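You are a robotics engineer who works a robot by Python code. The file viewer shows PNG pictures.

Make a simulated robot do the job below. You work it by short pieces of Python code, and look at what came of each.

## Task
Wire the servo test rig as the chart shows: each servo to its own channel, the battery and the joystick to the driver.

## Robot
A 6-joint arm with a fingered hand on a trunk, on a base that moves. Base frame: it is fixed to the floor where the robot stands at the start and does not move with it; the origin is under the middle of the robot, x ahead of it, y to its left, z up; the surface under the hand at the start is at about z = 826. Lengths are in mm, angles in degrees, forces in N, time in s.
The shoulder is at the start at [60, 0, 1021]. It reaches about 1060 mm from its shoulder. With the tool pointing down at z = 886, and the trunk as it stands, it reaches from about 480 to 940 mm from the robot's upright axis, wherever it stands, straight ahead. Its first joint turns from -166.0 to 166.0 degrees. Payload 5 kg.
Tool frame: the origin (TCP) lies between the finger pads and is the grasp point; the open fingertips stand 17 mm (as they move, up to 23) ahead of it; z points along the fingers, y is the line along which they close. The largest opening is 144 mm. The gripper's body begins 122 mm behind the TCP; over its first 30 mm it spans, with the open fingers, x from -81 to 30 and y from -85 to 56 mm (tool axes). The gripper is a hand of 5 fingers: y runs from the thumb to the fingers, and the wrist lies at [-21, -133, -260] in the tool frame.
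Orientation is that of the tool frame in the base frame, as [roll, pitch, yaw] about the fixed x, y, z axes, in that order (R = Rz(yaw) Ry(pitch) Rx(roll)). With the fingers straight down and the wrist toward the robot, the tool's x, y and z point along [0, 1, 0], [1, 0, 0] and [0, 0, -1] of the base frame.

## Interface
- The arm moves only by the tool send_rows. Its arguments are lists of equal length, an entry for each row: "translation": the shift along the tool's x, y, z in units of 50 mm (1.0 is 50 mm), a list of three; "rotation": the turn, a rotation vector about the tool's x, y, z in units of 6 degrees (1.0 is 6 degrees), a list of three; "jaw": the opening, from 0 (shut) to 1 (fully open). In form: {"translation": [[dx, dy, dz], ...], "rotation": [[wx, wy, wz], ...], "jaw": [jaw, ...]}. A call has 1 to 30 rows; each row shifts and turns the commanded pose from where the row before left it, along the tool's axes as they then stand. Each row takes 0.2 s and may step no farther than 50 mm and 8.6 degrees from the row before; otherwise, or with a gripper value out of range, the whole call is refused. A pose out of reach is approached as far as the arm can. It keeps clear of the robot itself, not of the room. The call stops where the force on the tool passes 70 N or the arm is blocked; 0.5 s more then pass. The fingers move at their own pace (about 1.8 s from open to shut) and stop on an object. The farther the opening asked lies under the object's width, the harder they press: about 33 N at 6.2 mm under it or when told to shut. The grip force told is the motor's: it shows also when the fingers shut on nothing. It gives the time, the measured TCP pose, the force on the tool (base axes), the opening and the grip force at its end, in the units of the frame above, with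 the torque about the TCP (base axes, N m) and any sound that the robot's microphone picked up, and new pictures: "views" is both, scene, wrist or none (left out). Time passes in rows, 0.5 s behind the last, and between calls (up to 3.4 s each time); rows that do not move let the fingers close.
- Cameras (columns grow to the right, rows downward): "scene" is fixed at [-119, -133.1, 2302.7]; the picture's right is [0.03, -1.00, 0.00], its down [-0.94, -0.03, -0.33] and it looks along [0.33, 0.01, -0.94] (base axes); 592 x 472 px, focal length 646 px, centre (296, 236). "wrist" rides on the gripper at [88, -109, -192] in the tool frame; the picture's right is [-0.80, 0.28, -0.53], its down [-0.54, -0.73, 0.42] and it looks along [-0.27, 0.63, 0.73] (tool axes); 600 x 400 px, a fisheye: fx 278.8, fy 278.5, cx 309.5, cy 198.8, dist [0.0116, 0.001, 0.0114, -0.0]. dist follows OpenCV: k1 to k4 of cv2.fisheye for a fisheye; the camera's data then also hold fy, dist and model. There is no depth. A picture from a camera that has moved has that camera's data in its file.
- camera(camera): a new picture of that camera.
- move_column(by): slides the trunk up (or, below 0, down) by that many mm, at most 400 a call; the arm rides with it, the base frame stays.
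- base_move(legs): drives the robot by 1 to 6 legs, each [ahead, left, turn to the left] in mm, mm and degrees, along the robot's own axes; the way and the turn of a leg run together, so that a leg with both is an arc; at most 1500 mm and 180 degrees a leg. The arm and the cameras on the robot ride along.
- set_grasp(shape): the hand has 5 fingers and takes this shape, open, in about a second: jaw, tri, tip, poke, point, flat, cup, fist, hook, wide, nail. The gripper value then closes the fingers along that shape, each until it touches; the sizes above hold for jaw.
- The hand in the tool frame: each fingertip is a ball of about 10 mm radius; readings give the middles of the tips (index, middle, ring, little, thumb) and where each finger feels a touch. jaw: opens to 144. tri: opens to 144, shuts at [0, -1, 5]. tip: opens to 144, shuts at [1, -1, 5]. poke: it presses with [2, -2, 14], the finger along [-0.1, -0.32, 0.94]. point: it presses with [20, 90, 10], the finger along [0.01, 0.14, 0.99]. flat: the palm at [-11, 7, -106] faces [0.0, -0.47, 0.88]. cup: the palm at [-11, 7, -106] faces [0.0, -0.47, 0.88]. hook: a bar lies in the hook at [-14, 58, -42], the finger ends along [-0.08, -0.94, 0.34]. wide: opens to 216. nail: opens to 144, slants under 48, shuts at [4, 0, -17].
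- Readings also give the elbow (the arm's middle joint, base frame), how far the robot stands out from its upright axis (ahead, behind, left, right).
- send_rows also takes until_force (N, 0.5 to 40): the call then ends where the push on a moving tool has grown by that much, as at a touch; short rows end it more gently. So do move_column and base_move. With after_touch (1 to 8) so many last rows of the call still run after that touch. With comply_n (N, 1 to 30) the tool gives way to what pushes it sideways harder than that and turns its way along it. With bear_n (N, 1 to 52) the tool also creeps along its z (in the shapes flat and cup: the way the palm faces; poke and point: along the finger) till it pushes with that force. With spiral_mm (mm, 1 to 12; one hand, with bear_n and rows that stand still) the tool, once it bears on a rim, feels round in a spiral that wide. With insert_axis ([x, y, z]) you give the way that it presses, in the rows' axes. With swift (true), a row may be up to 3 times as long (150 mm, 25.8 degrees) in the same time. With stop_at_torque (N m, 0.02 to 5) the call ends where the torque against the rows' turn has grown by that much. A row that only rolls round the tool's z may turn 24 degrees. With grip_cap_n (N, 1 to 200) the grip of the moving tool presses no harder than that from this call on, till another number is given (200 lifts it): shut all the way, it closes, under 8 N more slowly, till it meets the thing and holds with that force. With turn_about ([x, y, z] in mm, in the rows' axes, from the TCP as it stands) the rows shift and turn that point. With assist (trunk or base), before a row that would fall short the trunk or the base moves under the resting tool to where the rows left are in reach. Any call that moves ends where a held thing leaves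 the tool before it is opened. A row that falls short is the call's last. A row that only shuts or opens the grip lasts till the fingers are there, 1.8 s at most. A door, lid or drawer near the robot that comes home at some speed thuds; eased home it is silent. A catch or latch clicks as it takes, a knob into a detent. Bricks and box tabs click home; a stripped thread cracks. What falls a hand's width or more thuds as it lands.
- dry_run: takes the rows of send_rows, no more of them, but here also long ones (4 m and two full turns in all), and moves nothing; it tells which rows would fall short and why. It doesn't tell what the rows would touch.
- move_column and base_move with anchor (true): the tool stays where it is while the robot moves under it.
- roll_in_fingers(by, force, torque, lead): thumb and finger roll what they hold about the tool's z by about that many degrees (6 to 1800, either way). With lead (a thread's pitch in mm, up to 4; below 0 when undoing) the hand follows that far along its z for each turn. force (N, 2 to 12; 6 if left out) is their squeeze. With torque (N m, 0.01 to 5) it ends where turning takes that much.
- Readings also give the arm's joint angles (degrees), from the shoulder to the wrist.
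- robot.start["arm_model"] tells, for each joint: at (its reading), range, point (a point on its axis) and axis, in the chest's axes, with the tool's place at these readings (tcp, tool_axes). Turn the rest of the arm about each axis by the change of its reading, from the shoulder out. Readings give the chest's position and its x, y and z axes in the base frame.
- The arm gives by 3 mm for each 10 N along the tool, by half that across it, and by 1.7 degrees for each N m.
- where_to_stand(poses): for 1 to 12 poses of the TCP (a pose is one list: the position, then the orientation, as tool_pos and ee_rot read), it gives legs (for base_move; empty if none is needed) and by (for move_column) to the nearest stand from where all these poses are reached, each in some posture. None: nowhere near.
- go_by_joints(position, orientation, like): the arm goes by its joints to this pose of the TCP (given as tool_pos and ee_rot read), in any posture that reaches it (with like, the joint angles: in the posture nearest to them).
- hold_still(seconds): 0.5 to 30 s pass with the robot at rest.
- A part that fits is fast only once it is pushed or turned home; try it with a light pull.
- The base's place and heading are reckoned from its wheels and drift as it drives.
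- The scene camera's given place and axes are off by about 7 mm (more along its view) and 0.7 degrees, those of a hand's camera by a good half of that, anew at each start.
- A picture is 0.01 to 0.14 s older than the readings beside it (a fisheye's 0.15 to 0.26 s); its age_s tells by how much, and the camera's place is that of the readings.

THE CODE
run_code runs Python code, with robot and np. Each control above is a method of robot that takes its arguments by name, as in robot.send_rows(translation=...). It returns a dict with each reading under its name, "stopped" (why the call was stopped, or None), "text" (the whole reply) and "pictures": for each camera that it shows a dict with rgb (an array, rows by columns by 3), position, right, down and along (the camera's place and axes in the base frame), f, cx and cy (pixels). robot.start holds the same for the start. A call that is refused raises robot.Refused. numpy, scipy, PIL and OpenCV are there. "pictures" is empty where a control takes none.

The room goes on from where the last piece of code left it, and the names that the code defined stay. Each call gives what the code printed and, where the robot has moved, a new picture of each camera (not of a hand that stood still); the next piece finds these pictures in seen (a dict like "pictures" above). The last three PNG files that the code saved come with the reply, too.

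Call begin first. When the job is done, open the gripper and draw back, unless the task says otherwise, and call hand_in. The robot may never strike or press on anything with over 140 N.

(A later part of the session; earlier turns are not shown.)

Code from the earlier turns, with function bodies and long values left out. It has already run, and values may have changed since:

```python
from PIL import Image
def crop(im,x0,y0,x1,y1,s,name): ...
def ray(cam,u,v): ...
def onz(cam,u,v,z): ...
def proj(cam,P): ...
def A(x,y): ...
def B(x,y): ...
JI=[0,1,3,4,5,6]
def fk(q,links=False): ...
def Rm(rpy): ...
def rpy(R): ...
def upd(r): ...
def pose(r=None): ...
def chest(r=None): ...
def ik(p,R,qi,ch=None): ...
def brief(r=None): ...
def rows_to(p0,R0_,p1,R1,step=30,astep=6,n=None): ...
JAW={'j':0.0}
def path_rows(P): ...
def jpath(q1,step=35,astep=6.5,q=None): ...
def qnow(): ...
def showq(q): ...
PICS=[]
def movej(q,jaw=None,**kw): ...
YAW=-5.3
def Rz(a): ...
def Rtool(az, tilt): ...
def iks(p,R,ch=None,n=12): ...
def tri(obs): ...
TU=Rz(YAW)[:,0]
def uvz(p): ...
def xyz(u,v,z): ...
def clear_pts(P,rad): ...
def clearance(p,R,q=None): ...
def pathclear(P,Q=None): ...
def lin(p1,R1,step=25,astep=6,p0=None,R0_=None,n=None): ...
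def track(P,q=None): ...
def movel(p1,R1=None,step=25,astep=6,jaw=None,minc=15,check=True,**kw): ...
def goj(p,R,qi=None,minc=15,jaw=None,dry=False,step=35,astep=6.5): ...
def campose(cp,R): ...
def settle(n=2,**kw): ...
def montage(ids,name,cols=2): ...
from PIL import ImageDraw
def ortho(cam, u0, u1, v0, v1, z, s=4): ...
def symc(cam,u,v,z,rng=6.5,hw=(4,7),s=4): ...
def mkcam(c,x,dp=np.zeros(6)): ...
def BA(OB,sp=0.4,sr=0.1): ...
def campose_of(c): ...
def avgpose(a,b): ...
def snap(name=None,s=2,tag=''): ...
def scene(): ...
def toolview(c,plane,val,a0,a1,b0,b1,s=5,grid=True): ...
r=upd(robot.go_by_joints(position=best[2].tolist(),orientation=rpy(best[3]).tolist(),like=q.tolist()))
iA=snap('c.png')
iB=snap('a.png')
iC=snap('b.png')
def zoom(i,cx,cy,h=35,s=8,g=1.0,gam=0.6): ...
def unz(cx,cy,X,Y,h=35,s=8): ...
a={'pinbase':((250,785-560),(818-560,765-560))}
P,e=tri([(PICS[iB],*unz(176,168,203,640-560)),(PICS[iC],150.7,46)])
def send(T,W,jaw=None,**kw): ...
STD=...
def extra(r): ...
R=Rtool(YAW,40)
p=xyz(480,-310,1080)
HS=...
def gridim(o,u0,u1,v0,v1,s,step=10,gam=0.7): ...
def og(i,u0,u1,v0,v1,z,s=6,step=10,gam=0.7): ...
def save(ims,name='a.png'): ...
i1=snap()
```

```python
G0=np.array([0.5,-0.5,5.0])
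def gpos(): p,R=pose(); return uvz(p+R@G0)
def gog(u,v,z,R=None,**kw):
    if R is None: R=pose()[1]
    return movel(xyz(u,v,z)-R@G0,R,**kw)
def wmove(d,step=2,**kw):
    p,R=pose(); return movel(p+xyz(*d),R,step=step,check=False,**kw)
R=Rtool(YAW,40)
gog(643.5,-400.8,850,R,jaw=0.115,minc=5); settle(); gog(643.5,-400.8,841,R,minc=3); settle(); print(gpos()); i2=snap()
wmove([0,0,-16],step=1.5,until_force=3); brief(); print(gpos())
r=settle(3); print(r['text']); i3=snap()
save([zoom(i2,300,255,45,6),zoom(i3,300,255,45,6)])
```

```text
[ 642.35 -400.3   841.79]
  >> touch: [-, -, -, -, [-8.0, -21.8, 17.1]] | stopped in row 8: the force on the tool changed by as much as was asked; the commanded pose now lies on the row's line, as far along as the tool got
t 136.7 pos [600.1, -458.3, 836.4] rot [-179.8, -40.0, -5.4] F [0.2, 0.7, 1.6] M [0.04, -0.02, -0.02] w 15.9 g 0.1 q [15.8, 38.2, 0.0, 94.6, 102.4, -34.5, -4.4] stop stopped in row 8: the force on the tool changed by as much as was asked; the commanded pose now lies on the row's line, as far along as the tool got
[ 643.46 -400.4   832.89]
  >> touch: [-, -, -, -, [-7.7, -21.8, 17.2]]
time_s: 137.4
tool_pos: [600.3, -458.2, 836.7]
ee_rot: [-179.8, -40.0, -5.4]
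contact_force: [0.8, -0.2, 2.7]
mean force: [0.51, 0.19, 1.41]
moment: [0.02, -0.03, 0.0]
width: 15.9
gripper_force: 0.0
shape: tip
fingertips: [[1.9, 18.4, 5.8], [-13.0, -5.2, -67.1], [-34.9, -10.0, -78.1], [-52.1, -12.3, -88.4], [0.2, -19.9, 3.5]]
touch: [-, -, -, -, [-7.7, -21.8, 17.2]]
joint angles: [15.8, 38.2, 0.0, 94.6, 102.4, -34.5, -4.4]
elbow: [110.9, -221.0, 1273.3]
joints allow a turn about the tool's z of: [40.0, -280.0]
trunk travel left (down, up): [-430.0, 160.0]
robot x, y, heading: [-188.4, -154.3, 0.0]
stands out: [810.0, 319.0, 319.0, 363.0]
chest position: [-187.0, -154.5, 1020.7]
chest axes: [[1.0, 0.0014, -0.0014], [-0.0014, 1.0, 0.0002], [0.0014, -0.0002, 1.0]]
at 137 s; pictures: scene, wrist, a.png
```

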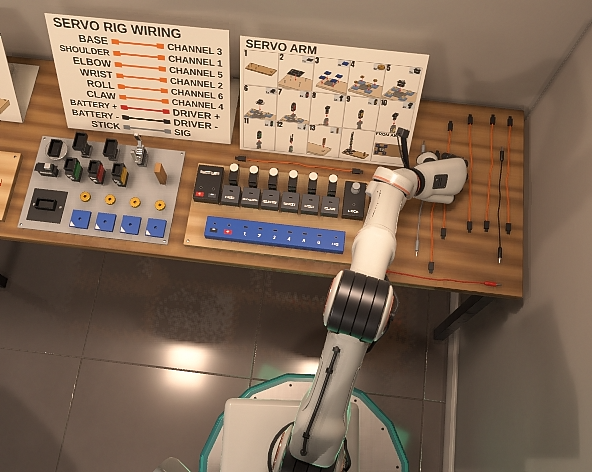

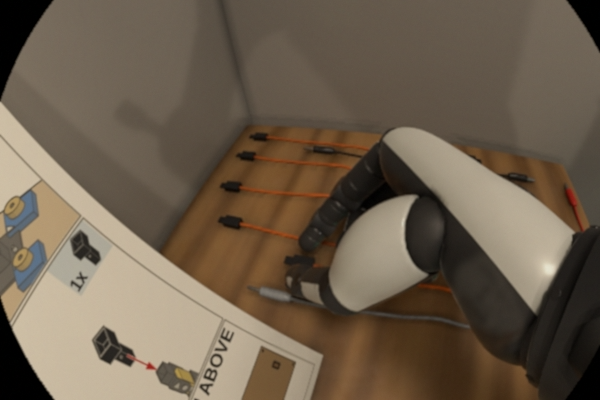

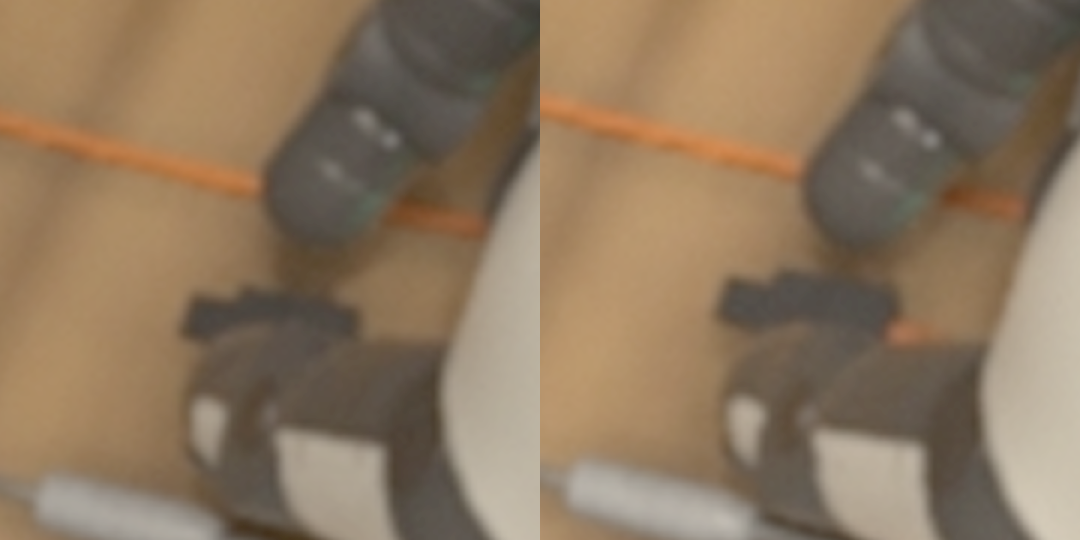

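```python
wmove([0,0,-0.8],step=1); r=settle(2); print(r['mean force'] if 'mean force' in r else None, gpos())
r=settle(4,jaw=0.0,grip_cap_n=6); print(r['text']); i4=snap()
save([zoom(i3,300,255,45,6),zoom(i4,300,255,45,6)])
```

```text
>> touch: [-, -, -, -, [-8.1, -22.2, 16.2]]
  >> touch: [-, -, -, -, [-8.9, -21.8, 16.2]]
[0.07, 0.61, 2.93] [ 644.09 -401.54  834.21]
  >> touch: [[-1.4, 4.7, 8.9], -, -, -, [-2.9, -5.0, 9.5]]
time_s: 140.6
tool_pos: [602.0, -459.6, 838.3]
ee_rot: [-179.8, -40.3, -5.3]
contact_force: [0.7, 2.2, 4.3]
mean force: [0.15, 1.05, 3.46]
moment: [0.07, 0.0, 0.0]
width: 1.7
gripper_force: 5.0
shape: tip
fingertips: [[2.5, 9.5, 5.4], [-12.0, -5.4, -77.5], [-35.7, -9.0, -87.8], [-51.8, -9.7, -97.5], [1.4, -10.9, 4.3]]
touch: [[-1.4, 4.7, 8.9], -, -, -, [-2.9, -5.0, 9.5]]
joint angles: [15.7, 38.3, 0.0, 94.4, 102.5, -34.6, -4.5]
elbow: [109.6, -220.9, 1274.4]
joints allow a turn about the tool's z of: [40.0, -280.0]
trunk travel left (down, up): [-430.0, 160.0]
robot x, y, heading: [-188.4, -154.3, 0.0]
stands out: [811.0, 319.0, 319.0, 359.0]
chest position: [-187.2, -154.3, 1020.7]
chest axes: [[1.0, 0.0015, -0.0011], [-0.0015, 1.0, 0.0], [0.0011, 0.0, 1.0]]
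at 141 s; pictures: scene, wrist, a.png
```

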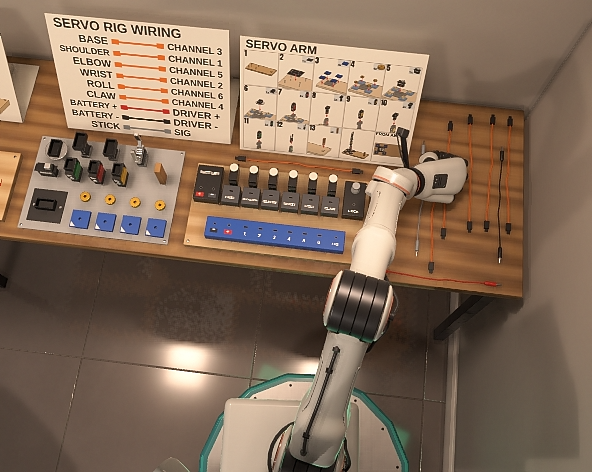

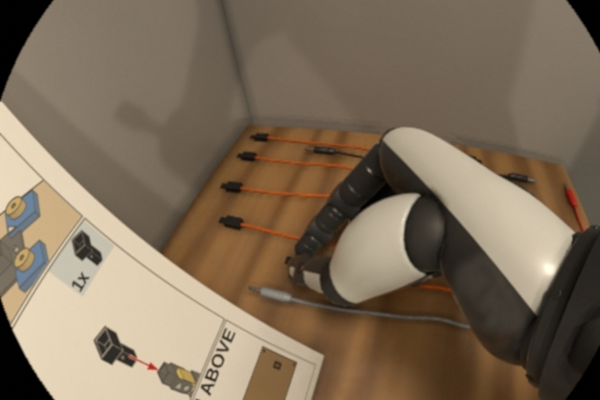

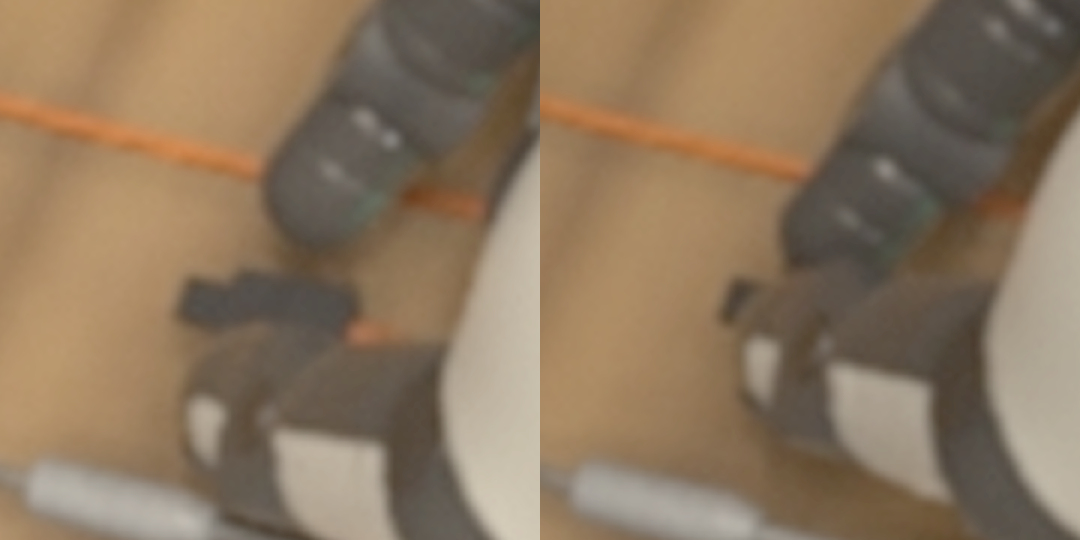

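```python
wmove([0,0,6],step=2); r=settle(2); brief(); print(r['fingertips']); i5=snap()
save([zoom(i4,300,255,45,6),zoom(i5,300,255,45,6)])
```

```text
>> stopped in row 3: the held thing left the tool; the commanded pose is now the measured one
t 142.5 pos [601.4, -458.9, 841.9] rot [-179.7, -40.1, -5.3] F [0.0, -0.5, 0.3] M [0.01, 0.02, -0.03] w 0.9 g 6.2 q [15.7, 37.8, 0.0, 94.5, 103.4, -34.7, -5.3] stop None
[[2.1, 8.7, 4.8], [-11.7, -3.0, -83.1], [-36.1, -6.0, -92.7], [-53.3, -8.3, -101.1], [1.1, -8.7, 3.3]]
at 143 s; pictures: scene, wrist, a.png
```

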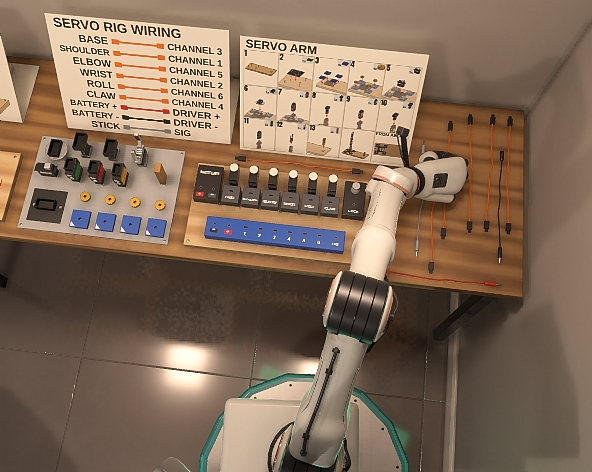

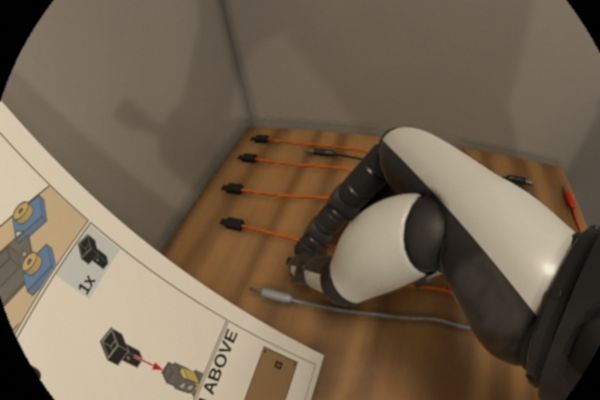

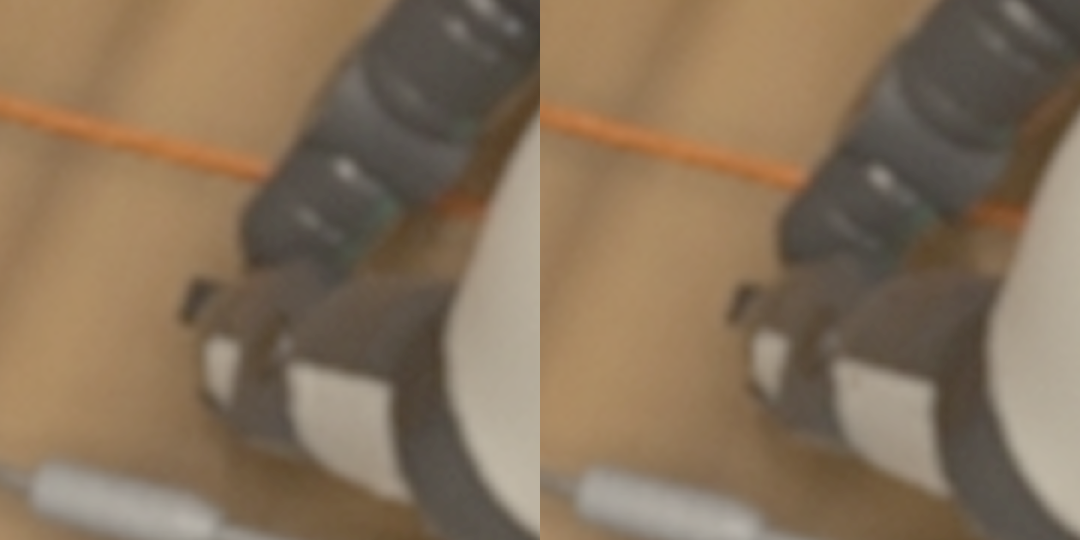

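```python
settle(2,jaw=0.115); wmove([0,0,20],step=5); wmove([-120,0,150],step=25)
upd(robot.set_grasp(shape='nail')); JAW['j']=0.15; settle(2)
R=Rtool(YAW+90,0); p=xyz(340,-320,960)
for q in iks(p,R): print(q)
for az in (90,180):
  for pp in [(340,-295,815),(560,-300,1100),(280,-300,815)]:
    print(az,pp,[np.round(q[JI]).astype(int).tolist() for q in iks(xyz(*pp),Rtool(YAW+az,0))])
print(qnow())
```

```text
[  34.08   -9.12    0.    126.8  -138.14  -38.27  138.54]
[ 34.1   -9.12   0.   126.78  22.17  38.29 -61.17]
90 (340, -295, 815) [[31, 4, 137, -102, -18, 91], [31, 4, 137, 69, 18, -98]]
90 (560, -300, 1100) [[21, 18, 75, -4, 60, -37]]
90 (280, -300, 815) [[36, -3, 145, -99, -21, 85], [36, -3, 145, 70, 21, -106]]
180 (340, -295, 815) [[34, 29, 102, -121, -86, 69], [34, 29, 102, 8, 86, -161]]
180 (560, -300, 1100) []
180 (280, -300, 815) [[38, 22, 112, -123, -84, 64], [38, 22, 112, 8, 84, -165]]
[ 18.3   7.5   0.  112.2 124.  -36.  -30.2]
at 151 s; pictures: scene, wrist
```

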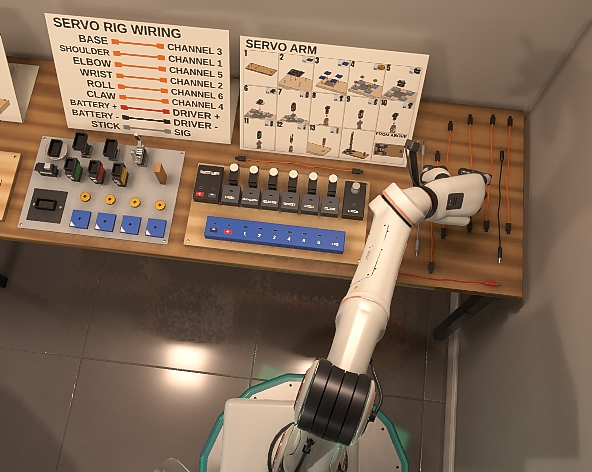

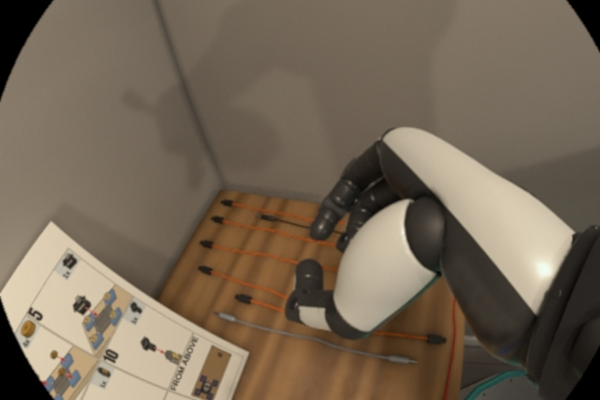

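```python
R=Rtool(YAW+90,0); p=xyz(345,-340,950)
q=goj(p,R,qi=[34,-9,0,127,-138,-38,138],dry=True)
wmove([-60,60,60],step=25)
q=goj(p,R,qi=[34,-9,0,127,-138,-38,138],dry=True)
P,T,W=jpath(q); print(np.array([uvz(a) for a,_ in P])[::4])
```

```text
[  36.37   -6.11    0.    125.35 -135.35  -38.03  133.78] 26 {'table': (114, 1, 26), 'rwall': (125, 12, 5), 'bwall': (235, 0, 11), 'chart': (175, 1, 0), 'rig': (117, 0, 24), 'kit': (486, 1, 21)}
[  36.37   -6.23    0.    125.38 -135.42  -38.13  133.92] 29 {'table': (114, 1, 29), 'rwall': (166, 12, 6), 'bwall': (260, 0, 14), 'chart': (239, 0, 23), 'rig': (118, 0, 27), 'kit': (469, 1, 24)}
[[ 461.34 -340.9  1071.61]
 [ 487.45 -408.25 1159.  ]
 [ 517.97 -403.84 1237.19]
 [ 541.01 -349.   1266.  ]
 [ 542.41 -283.27 1230.92]
 [ 512.3  -244.98 1146.46]
 [ 450.39 -256.23 1045.71]
 [ 367.13 -318.17  964.16]]
at 153 s; pictures: scene, wrist
```

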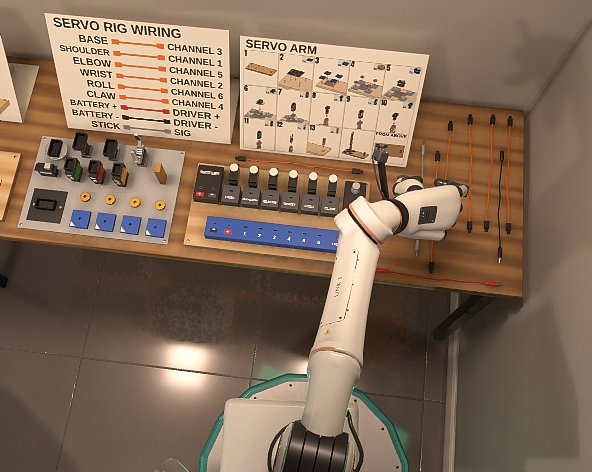

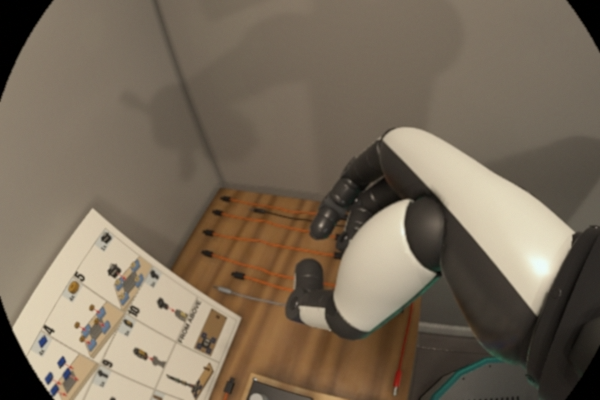

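```python
goj(p,R,qi=q,minc=40); brief()
movel(xyz(335,-345,860),R); settle(); brief(); i1=snap()
save([og(i1,300,380,-340,-250,825.5)])
```

```text
t 159.6 pos [312.0, -369.6, 949.9] rot [-180.0, -0.1, 84.8] F [-0.2, 0.1, -0.1] M [0.0, 0.0, 0.0] w 22.1 g 0.1 q [36.5, -5.9, 0.0, 125.0, -135.4, -38.4, 134.0] stop None
t 161.3 pos [300.4, -371.6, 859.8] rot [-180.0, -0.1, 84.8] F [-0.8, -0.3, -0.5] M [0.0, 0.01, 0.02] w 22.1 g 0.1 q [37.7, 1.1, 0.0, 132.1, -119.2, -27.2, 108.6] stop None
at 161 s; pictures: scene, wrist, a.png
```

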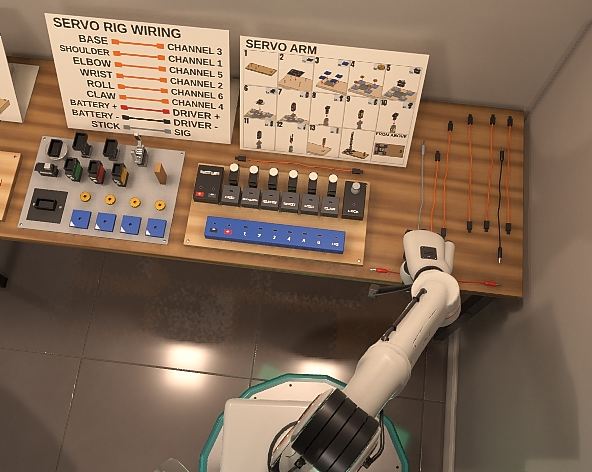

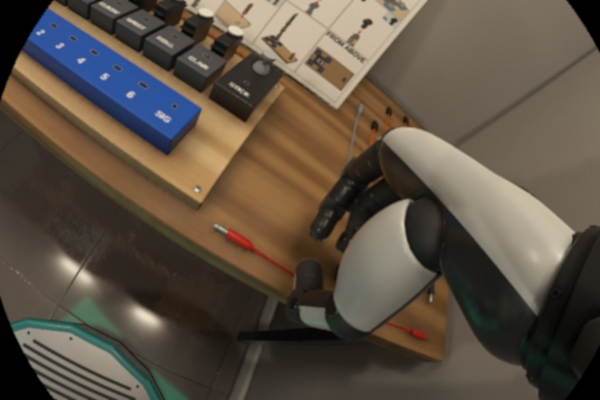

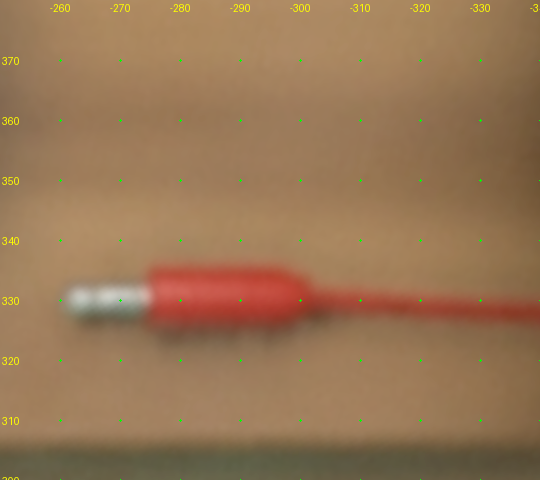

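```python
GN=np.array([3.5,0,-17.])
def gon(u,v,z,R=None,**kw):
    if R is None: R=pose()[1]
    return movel(xyz(u,v,z)-R@GN,R,**kw)
def npos(): p,R=pose(); return uvz(p+R@GN)
gon(330.7,-287,850,R,check=False,jaw=0.14); settle(); gon(330.7,-287,842,R,check=False); settle(); print(npos())
wmove([0,0,-14],step=1.5,until_force=3); brief(); print(npos()); i2=snap()
r=send([[0,0,0]]*6,[[0,0,0]]*6,0.0,grip_cap_n=5,bear_n=3); brief(); print(npos(),r['fingertips']); i3=snap()
wmove([0,0,8],step=4); r=settle(2); brief(); print(r['fingertips']); i4=snap()
save([zoom(i,312,250,40,5) for i in (i2,i3,i4)])
```

```text
[ 330.51 -285.    842.2 ]
  >> touch: [[8.4, 14.5, -5.0], -, -, -, -] | stopped in row 10: the force on the tool changed by as much as was asked; the commanded pose now lies on the row's line, as far along as the tool got
t 166.6 pos [301.4, -319.6, 814.8] rot [179.8, 0.0, 84.6] F [0.5, 0.4, 1.3] M [-0.01, 0.01, 0.0] w 21.2 g 0.1 q [30.8, 2.9, 0.0, 138.7, -99.6, -17.9, 88.6] stop stopped in row 10: the force on the tool changed by as much as was asked; the commanded pose now lies on the row's line, as far along as the tool got
[ 329.58 -286.89  831.8 ]
  >> touch: [[5.8, 2.8, -11.4], -, -, -, [3.3, -5.3, -12.8]]
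t 169.1 pos [301.0, -319.8, 814.7] rot [179.8, 0.0, 84.6] F [-1.3, 0.1, 2.1] M [0.02, 0.02, -0.01] w 2.9 g 5.0 q [30.8, 2.9, 0.0, 138.8, -99.6, -17.9, 88.5] stop None
[ 329.2  -287.13  831.7 ] [[3.9, 10.4, -16.4], [-12.7, -4.4, -80.9], [-36.3, -6.8, -91.0], [-51.8, -8.3, -98.3], [3.6, -14.7, -18.3]]
  >> touch: [[3.2, 3.8, -9.9], -, -, -, [1.7, -5.0, -11.4]]
  >> touch: [[3.4, 2.6, -10.0], -, -, -, [2.1, -5.3, -10.5]]
t 170.3 pos [301.4, -320.0, 822.1] rot [179.8, 0.0, 84.6] F [0.4, 0.4, -0.5] M [0.0, 0.0, 0.0] w 2.5 g 5.2 q [30.8, 1.8, 0.0, 138.6, -103.7, -18.3, 92.9] stop None
[[5.0, 11.0, -15.1], [-12.7, -4.4, -80.9], [-36.3, -6.8, -91.0], [-51.8, -8.3, -98.3], [3.6, -14.7, -18.3]]
at 170 s; pictures: scene, wrist, a.png
```

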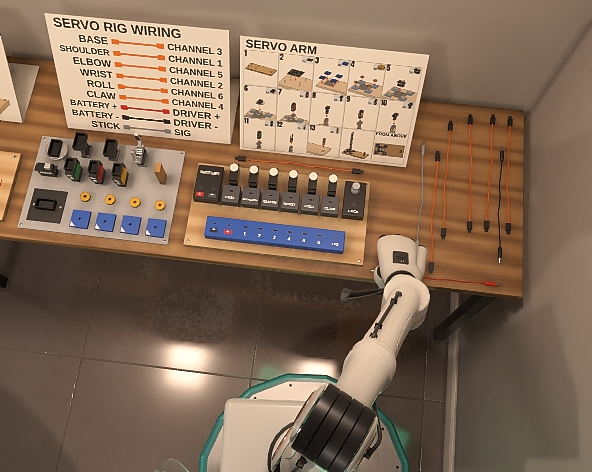

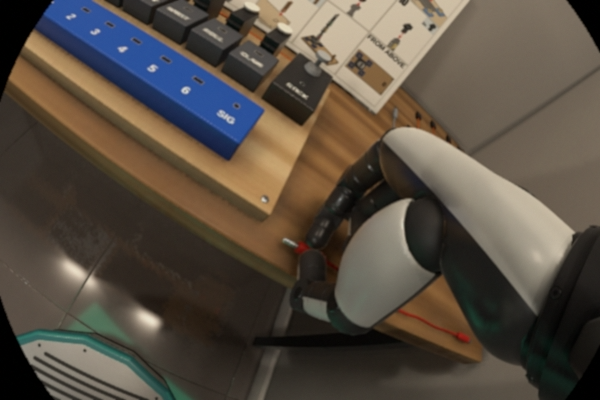

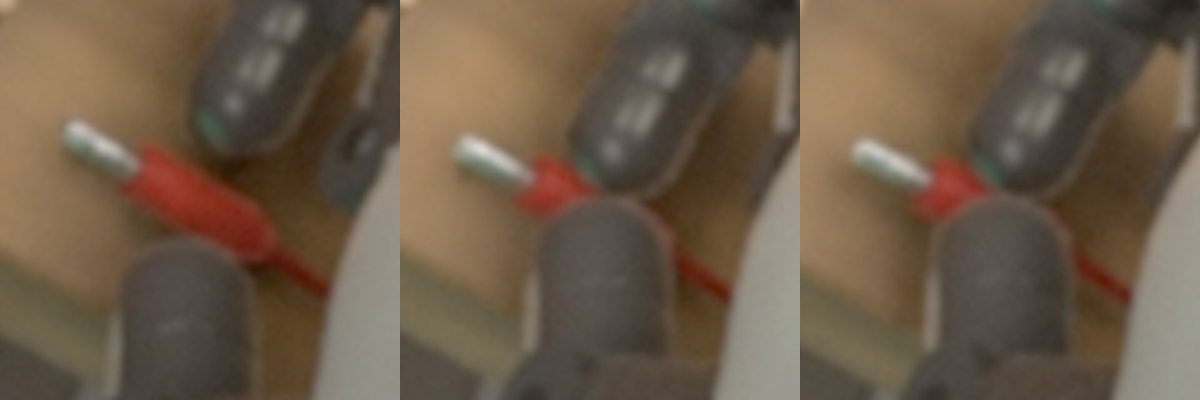

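```python
def plan(wps,step=20,astep=5):
    P=[pose()]
    for p,R in wps: P+=lin(p,R,step,astep,P[-1][0],P[-1][1])[1:]
    return P
def run(wps,step=20,astep=5,minc=10,jaw=None,dry=False,skip=0,**kw):
    P=plan(wps,step,astep); Q,E=track(P); cl=pathclear(P[skip:],Q[skip:]); dq=np.abs(np.diff(Q,axis=0)).max()
    if dry: print(len(P),'E',E.max().round(1),'dq',dq.round(),cl); print(Q[::max(1,len(Q)//6)][:,JI].round(),Q[-1][JI].round()); return
    if E.max()>1 or min(v[0] for v in cl.values())<minc or dq>25: raise RuntimeError(f'run: E {E.max():.1f} dq {dq:.0f} {cl} {Q[E.argmax()]}')
    T,W=path_rows(P); return send(T,W,jaw,**kw)
def RT(az,t): return Rtool(YAW+az,t)
wps=[(xyz(331,-300,860),RT(90,0)),(xyz(331,-345,930),RT(90,0)),(xyz(331,-410,1000),RT(90,-10)),(xyz(340,-440,1040),RT(100,-20))]
run(wps,step=12,skip=3); settle(2); brief(); snap('a.png')
```

```text
>> touch: [[2.1, 3.4, -9.8], -, -, -, [3.2, -5.5, -12.3]]
  >> touch: [[2.8, 2.7, -9.7], -, -, -, [3.1, -4.6, -12.0]]
t 176.2 pos [297.9, -470.7, 1039.2] rot [-179.8, 20.2, 94.6] F [0.0, 0.3, 0.0] M [-0.02, -0.04, -0.01] w 2.3 g 4.6 q [41.8, -8.9, 0.0, 116.1, -144.7, -42.1, 122.7] stop None
at 177 s; pictures: scene, wrist, a.png
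```

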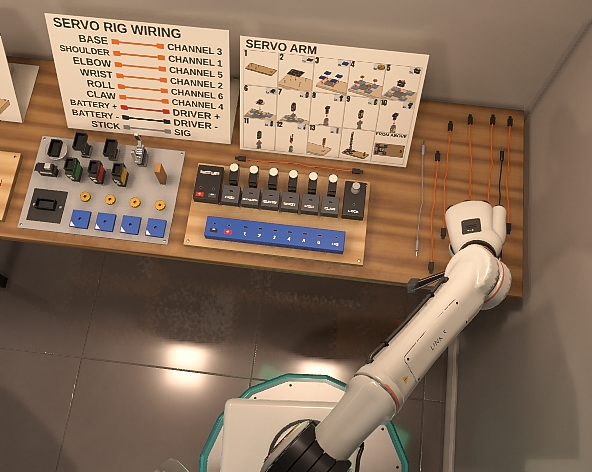

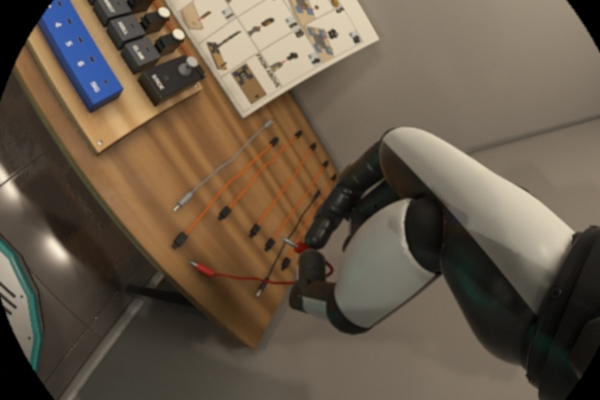

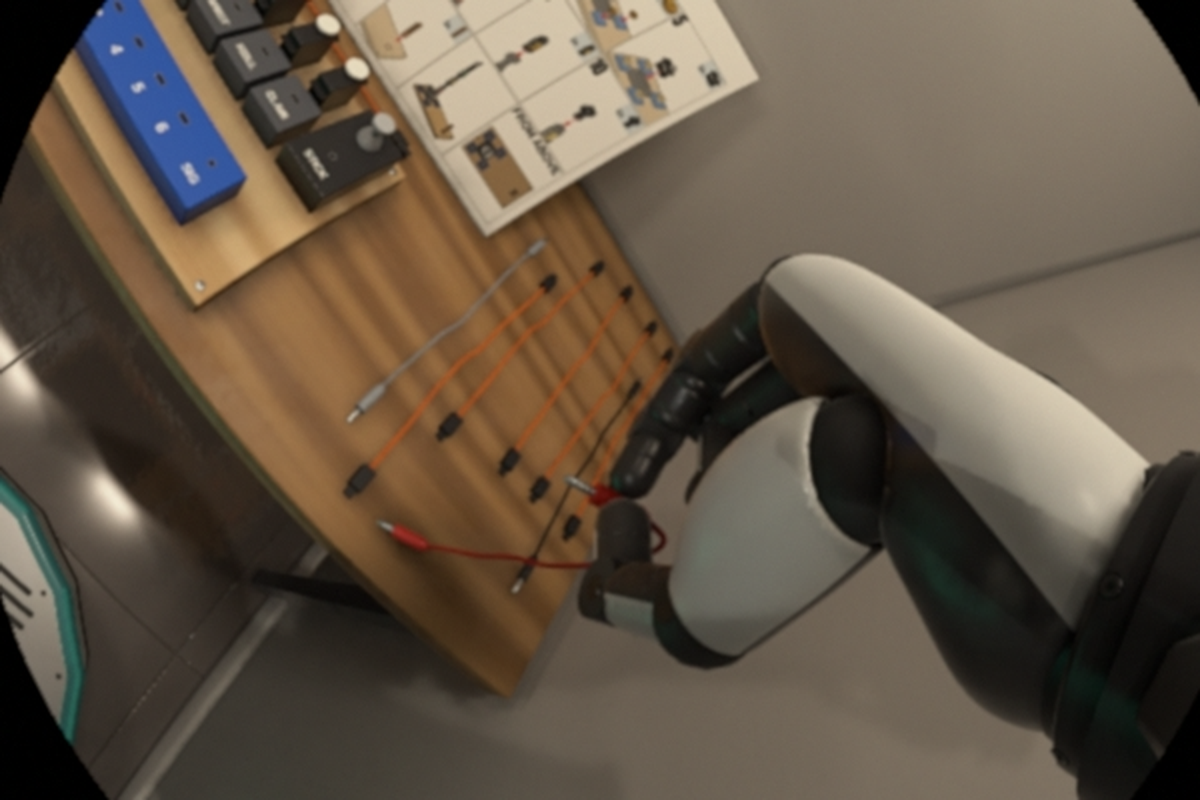

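```python
wps=[(xyz(350,-420,1130),RT(100,-25)),(xyz(400,-330,1130),RT(90,-40))]
run(wps,dry=True)
run(wps,step=12,astep=3); upd(robot.hold_still(seconds=2)); brief(); i1=snap('a.png'); s1=scene()
crop(s1['rgb'],330,120,530,320,5,'b.png')
```

```text
12 E 71.1 dq 8.0 {'table': (204, 1, 0), 'rwall': (154, 14, 0), 'bwall': (363, 10, 11), 'chart': (318, 10, 11), 'rig': (260, 0, 11), 'kit': (458, 19, 11)}
[[  42.   -9.  117. -145.  -42.  123.]
 [  39.  -11.  114. -150.  -44.  129.]
 [  37.  -13.  111. -154.  -48.  135.]
 [  32.  -15.  110. -164.  -46.  146.]
 [  29.  -15.  111. -164.  -44.  146.]
 [  26.  -15.  112. -164.  -42.  146.]] [  25.  -15.  112. -164.  -41.  146.]
Traceback (most recent call last):
  File "code38", line 4, in <module>
    run(wps,step=12,astep=3); upd(robot.hold_still(seconds=2)); brief(); i1=snap('a.png'); s1=scene()
    ~~~^^^^^^^^^^^^^^^^^^^^^
  File "code37", line 9, in run
    if E.max()>1 or min(v[0] for v in cl.values())<minc or dq>25: raise RuntimeError(f'run: E {E.max():.1f} dq {dq:.0f} {cl} {Q[E.argmax()]}')
                                                                  ^^^^^^^^^^^^^^^^^^^^^^^^^^^^^^^^^^^^^^^^^^^^^^^^^^^^^^^^^^^^^^^^^^^^^^^^^^^^
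RuntimeError: run: E 71.1 dq 6 {'table': (204, 1, 0), 'rwall': (154, 14, 0), 'bwall': (363, 10, 17), 'chart': (318, 10, 17), 'rig': (260, 0, 17), 'kit': (458, 19, 17)} [  24.98  -15.42    0.    112.15 -164.    -40.5   146.24]
at 177 s; pictures: none, as the robot has not moved
```

```python
wps=[(xyz(350,-420,1130),RT(120,-25)),(xyz(430,-300,1130),RT(150,-35))]
run(wps,dry=True)
run(wps,step=12,astep=3); upd(robot.hold_still(seconds=2)); brief(); i1=snap('a.png'); s1=scene()
crop(s1['rgb'],330,120,530,320,5,'b.png')
```

```text
14 E 0.0 dq 4.0 {'table': (204, 1, 0), 'rwall': (154, 14, 0), 'bwall': (354, 14, 13), 'chart': (305, 0, 13), 'rig': (245, 0, 13), 'kit': (519, 3, 13)}
[[  42.   -9.  117. -145.  -42.  123.]
 [  43.  -10.  113. -139.  -49.  115.]
 [  44.  -11.  108. -133.  -58.  109.]
 [  43.  -11.  106. -128.  -62.  103.]
 [  40.  -10.  107. -125.  -62.   97.]
 [  37.  -10.  107. -122.  -62.   90.]
 [  34.   -8.  106. -119.  -63.   84.]] [  32.   -7.  106. -118.  -64.   80.]
  >> touch: [[1.4, 3.1, -9.9], -, -, -, [1.9, -5.1, -11.0]]
t 184.0 pos [401.3, -337.8, 1130.6] rot [179.6, 34.8, 144.5] F [-0.4, 0.2, -0.4] M [-0.01, -0.02, 0.02] w 2.3 g 5.0 q [32.5, -6.9, 0.0, 105.1, -117.2, -64.4, 80.6] stop None
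at 184 s; pictures: scene, wrist, a.png, b.png
```

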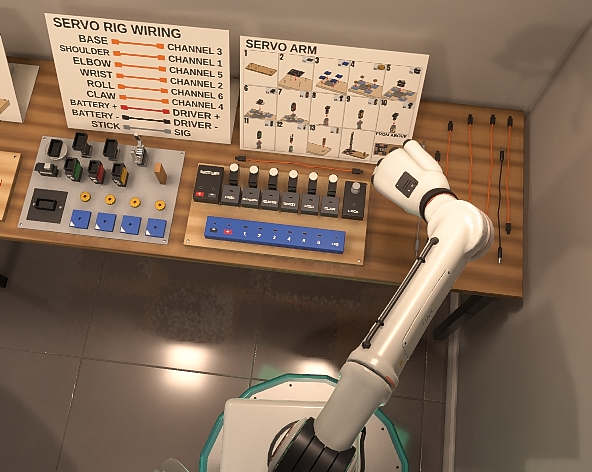

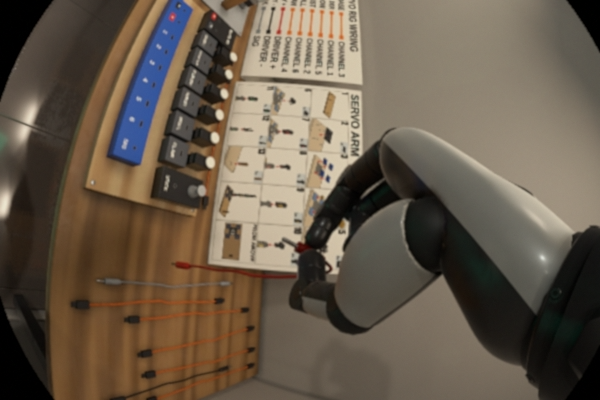

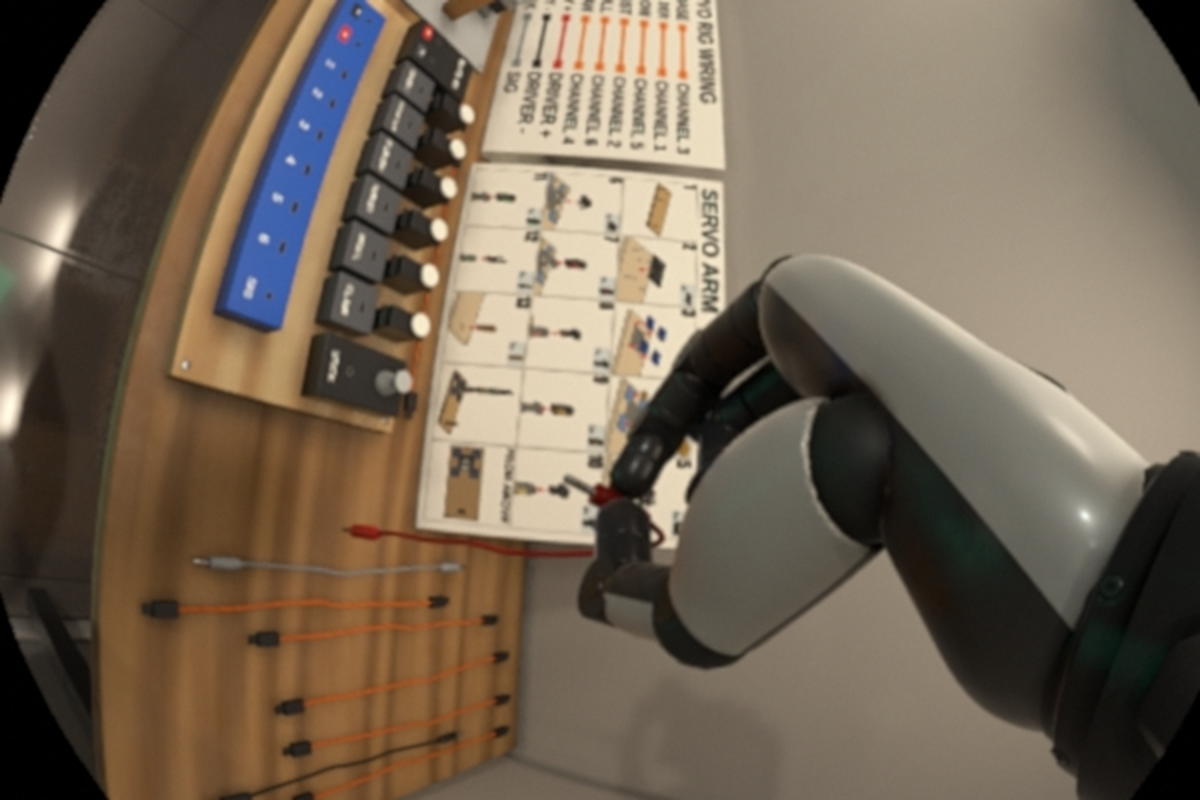

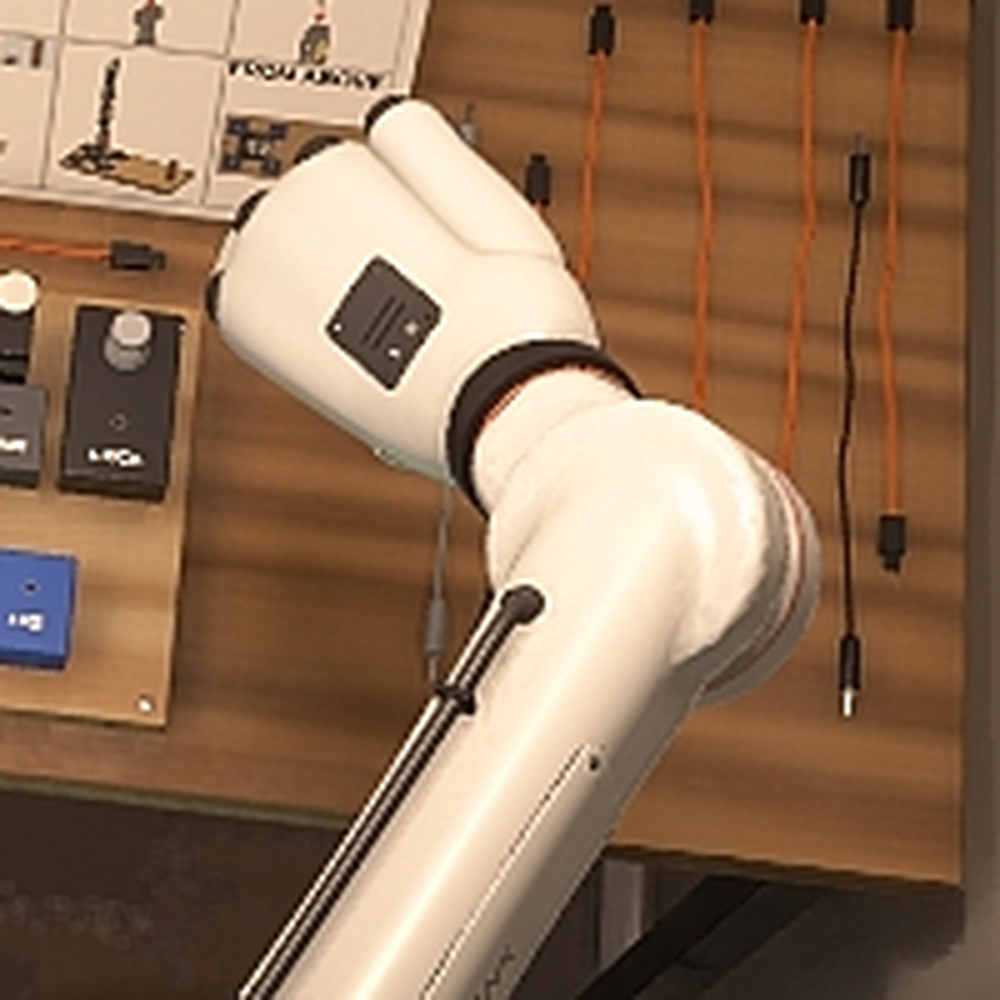

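```python
def onplane(c,u,v,p0,n):
    d=ray(c,u,v); return c['position']+d*((np.asarray(p0)-c['position'])@n)/(d@n)
c=PICS[i1]; p,R=c['pose']; print(npos())
for px in [(171.5,264.5),(175,265),(189,266.5),(235,271),(255,276),(295,276),(331,270),(282,238),(296,246)]:
    P=onplane(c,*px,p+R@[0,-1,0],R[:,1]); print(px,uvz(P),R.T@(P-p))
# table edge thickness from the earlier view
c=PICS[i4]; save([og(i4,270,330,-330,-200,820,6)])
print([uvz(onplane(c,*px,xyz(307,0,0),TU)) for px in [(200,222),(196,230),(192,236)]])
```

```text
[ 419.86 -293.06 1142.56]
(171.5, 264.5) [ 485.29 -329.05  868.38] [ 99.65  -1.   250.33]
(175, 265) [ 484.45 -328.64  878.98] [ 94.37  -1.   241.1 ]
(189, 266.5) [ 480.16 -326.46  918.96] [ 75.49  -1.   205.53]
(235, 271) [ 470.67 -321.7  1016.49] [ 28.51  -1.   119.41]
(255, 276) [ 475.37 -324.61 1043.35] [  8.63  -1.   100.51]
(295, 276) [ 464.55 -318.79 1101.54] [-14.51  -1.    45.72]
(331, 270) [ 448.13 -309.64 1146.47] [-24.74  -1.    -1.9 ]
(282, 238) [ 407.29 -285.86 1118.53] [30.02 -1.   -5.93]
(296, 246) [ 416.55 -291.27 1126.89] [16.45 -1.   -6.68]
[array([ 307.  , -199.04,  819.37]), array([ 307.  , -199.45,  801.89]), array([ 307.  , -199.02,  785.69])]
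at 184 s; pictures: a.png
```

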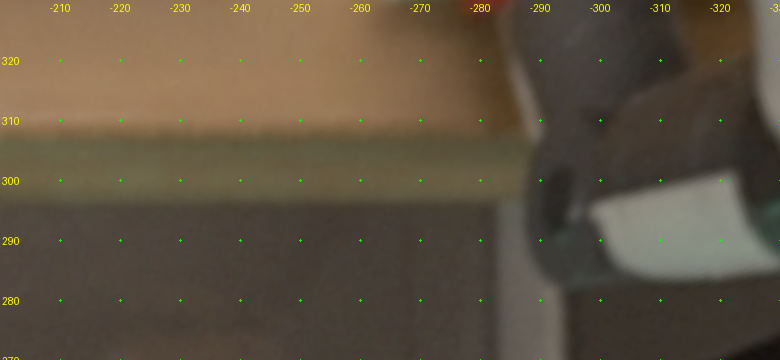

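```python
def N(u,v,z,R): return (xyz(u,v,z)-R@GN,R)
wps=[N(250,-290,1140,RT(140,-20)),N(250,-295,1020,RT(120,-5)),N(310,-295,1005,RT(110,0)),N(400,-295,975,RT(100,0)),N(460,-295,915,RT(90,0)),N(485,-295,860,RT(90,0))]
run(wps,dry=True)
run(wps,step=10,astep=3); upd(robot.hold_still(seconds=1)); brief(); i1=snap('a.png'); s1=scene()
```

```text
35 E 0.0 dq 4.0 {'table': (7, 1, 34), 'rwall': (211, 18, 16), 'bwall': (278, 10, 34), 'chart': (86, 10, 34), 'rig': (44, 3, 34), 'kit': (416, 19, 34)}
[[  32.   -7.  105. -117.  -64.   81.]
 [  38.  -18.  113. -118.  -74.   93.]
 [  44.  -25.  120. -118.  -82.  103.]
 [  44.  -21.  128. -122.  -70.  109.]
 [  38.  -11.  124. -125.  -58.  121.]
 [  30.    0.  117. -134.  -42.  132.]
 [  25.   11.  114. -143.  -26.  142.]] [  24.   19.  112. -136.  -20.  132.]
Traceback (most recent call last):
  File "code41", line 5, in <module>
    run(wps,step=10,astep=3); upd(robot.hold_still(seconds=1)); brief(); i1=snap('a.png'); s1=scene()
    ~~~^^^^^^^^^^^^^^^^^^^^^
  File "code37", line 9, in run
    if E.max()>1 or min(v[0] for v in cl.values())<minc or dq>25: raise RuntimeError(f'run: E {E.max():.1f} dq {dq:.0f} {cl} {Q[E.argmax()]}')
                                                                  ^^^^^^^^^^^^^^^^^^^^^^^^^^^^^^^^^^^^^^^^^^^^^^^^^^^^^^^^^^^^^^^^^^^^^^^^^^^^
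RuntimeError: run: E 0.0 dq 2 {'table': (7, 1, 64), 'rwall': (211, 18, 31), 'bwall': (278, 10, 64), 'chart': (86, 10, 64), 'rig': (44, 3, 64), 'kit': (416, 19, 64)} [  32.24   -7.18    0.    105.44 -117.4   -64.15   80.59]
at 184 s; pictures: none, as the robot has not moved
```

```python
HS_tip=HS.copy(); HS_nail=HS.copy(); HS_nail[:4]=[[3.5,15,-16,10],[3,-18,-18,11],[4,42,-24,10],[6,63,-54,12]]; HS_nail[5]=[2,-50,-28,11]; HS_nail[6]=[5,-55,-74,16]
def shape(s,jaw=None):
    global HS
    upd(robot.set_grasp(shape=s)); HS=HS_nail if s=='nail' else HS_tip
    if jaw is not None: JAW['j']=jaw; settle(2)
HS=HS_nail; ZT=820.
run(wps,step=10,astep=3); upd(robot.hold_still(seconds=1)); brief(); i1=snap('a.png'); s1=scene()
```

```text
>> touch: [[1.9, 2.5, -10.3], -, -, -, [2.0, -4.6, -11.1]]
  >> touch: [[2.1, 3.7, -10.0], -, -, -, [1.5, -4.8, -10.8]]
  >> touch: [[2.2, 2.9, -9.7], -, -, -, [2.0, -5.0, -10.4]]
t 200.0 pos [458.6, -342.9, 845.5] rot [179.6, 0.1, 84.9] F [-0.5, 0.2, -0.5] M [0.03, 0.03, -0.02] w 2.1 g 5.1 q [23.8, 19.3, 0.0, 111.1, -135.1, -20.3, 131.8] stop None
at 200 s; pictures: scene, wrist, a.png
```

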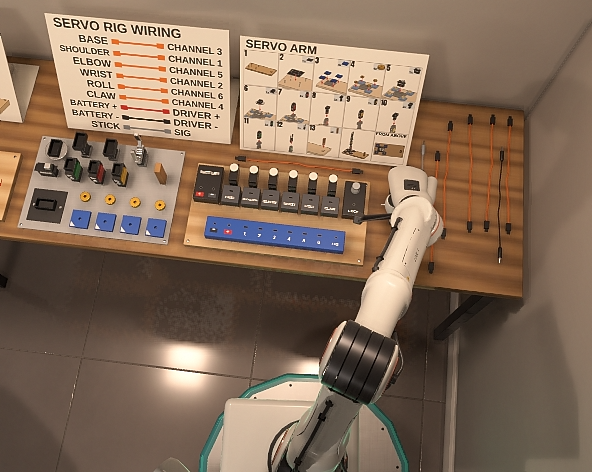

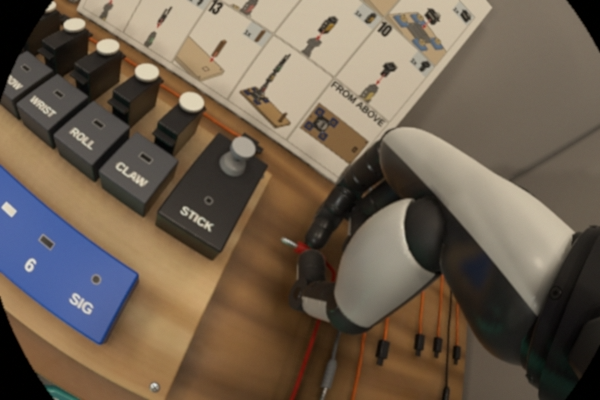

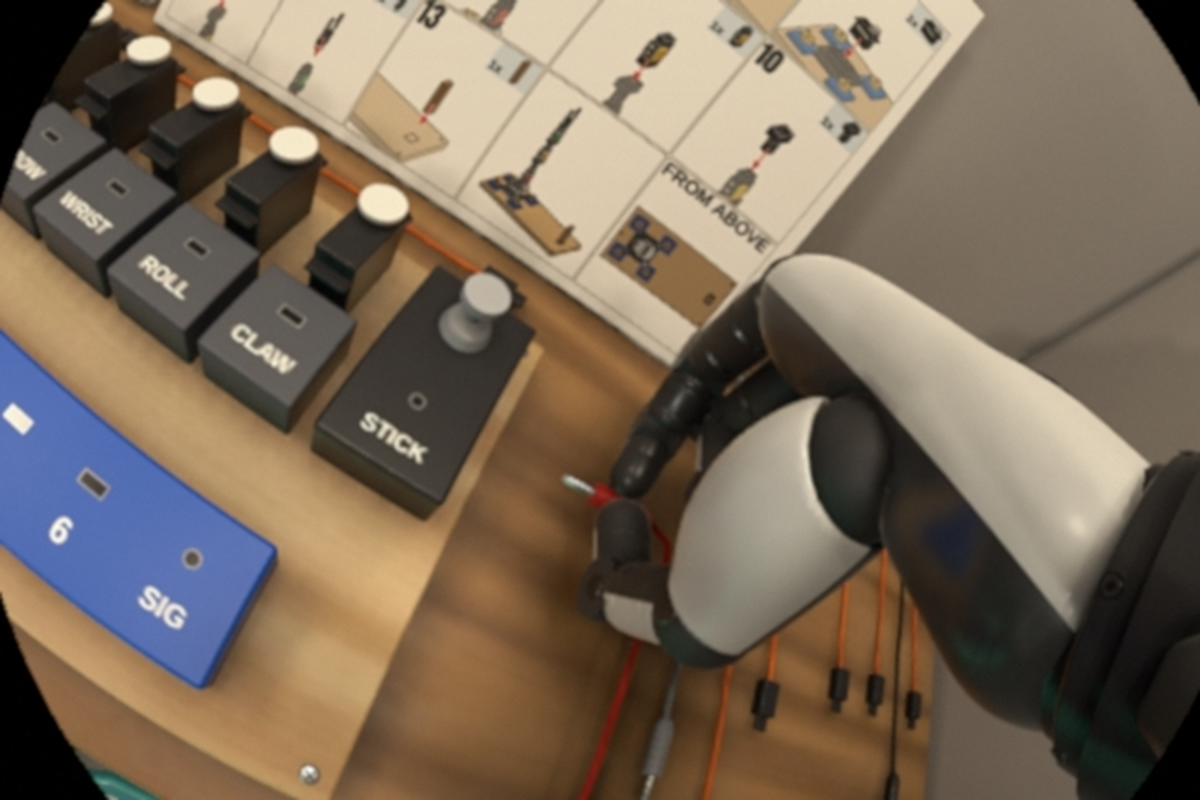

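```python
gon(487,-295,840,RT(90,0),check=False,step=6); wmove([0,0,-12],step=1.5,until_force=2); print(npos())
settle(4,jaw=0.11); i2=snap(); upd(robot.hold_still(seconds=3)); i3=snap(); brief()
save([zoom(i,312,270,60,4) for i in (i2,i3)])
```

```text
>> touch: [[2.1, 2.9, -9.7], -, -, -, [1.7, -4.9, -10.4]]
  >> touch: [[3.0, 3.4, -9.1], -, -, -, [1.8, -5.1, -11.5]] | stopped in row 7: the force on the tool changed by as much as was asked; the commanded pose now lies on the row's line, as far along as the tool got
[ 488.8  -294.83  832.1 ]
t 208.7 pos [459.1, -342.2, 814.8] rot [-179.8, 0.1, 84.9] F [-0.1, -0.6, 0.1] M [0.02, 0.05, 0.04] w 15.3 g 0.0 q [23.7, 22.2, 0.0, 111.7, -129.5, -17.5, 124.4] stop None
at 209 s; pictures: scene, wrist, a.png
```

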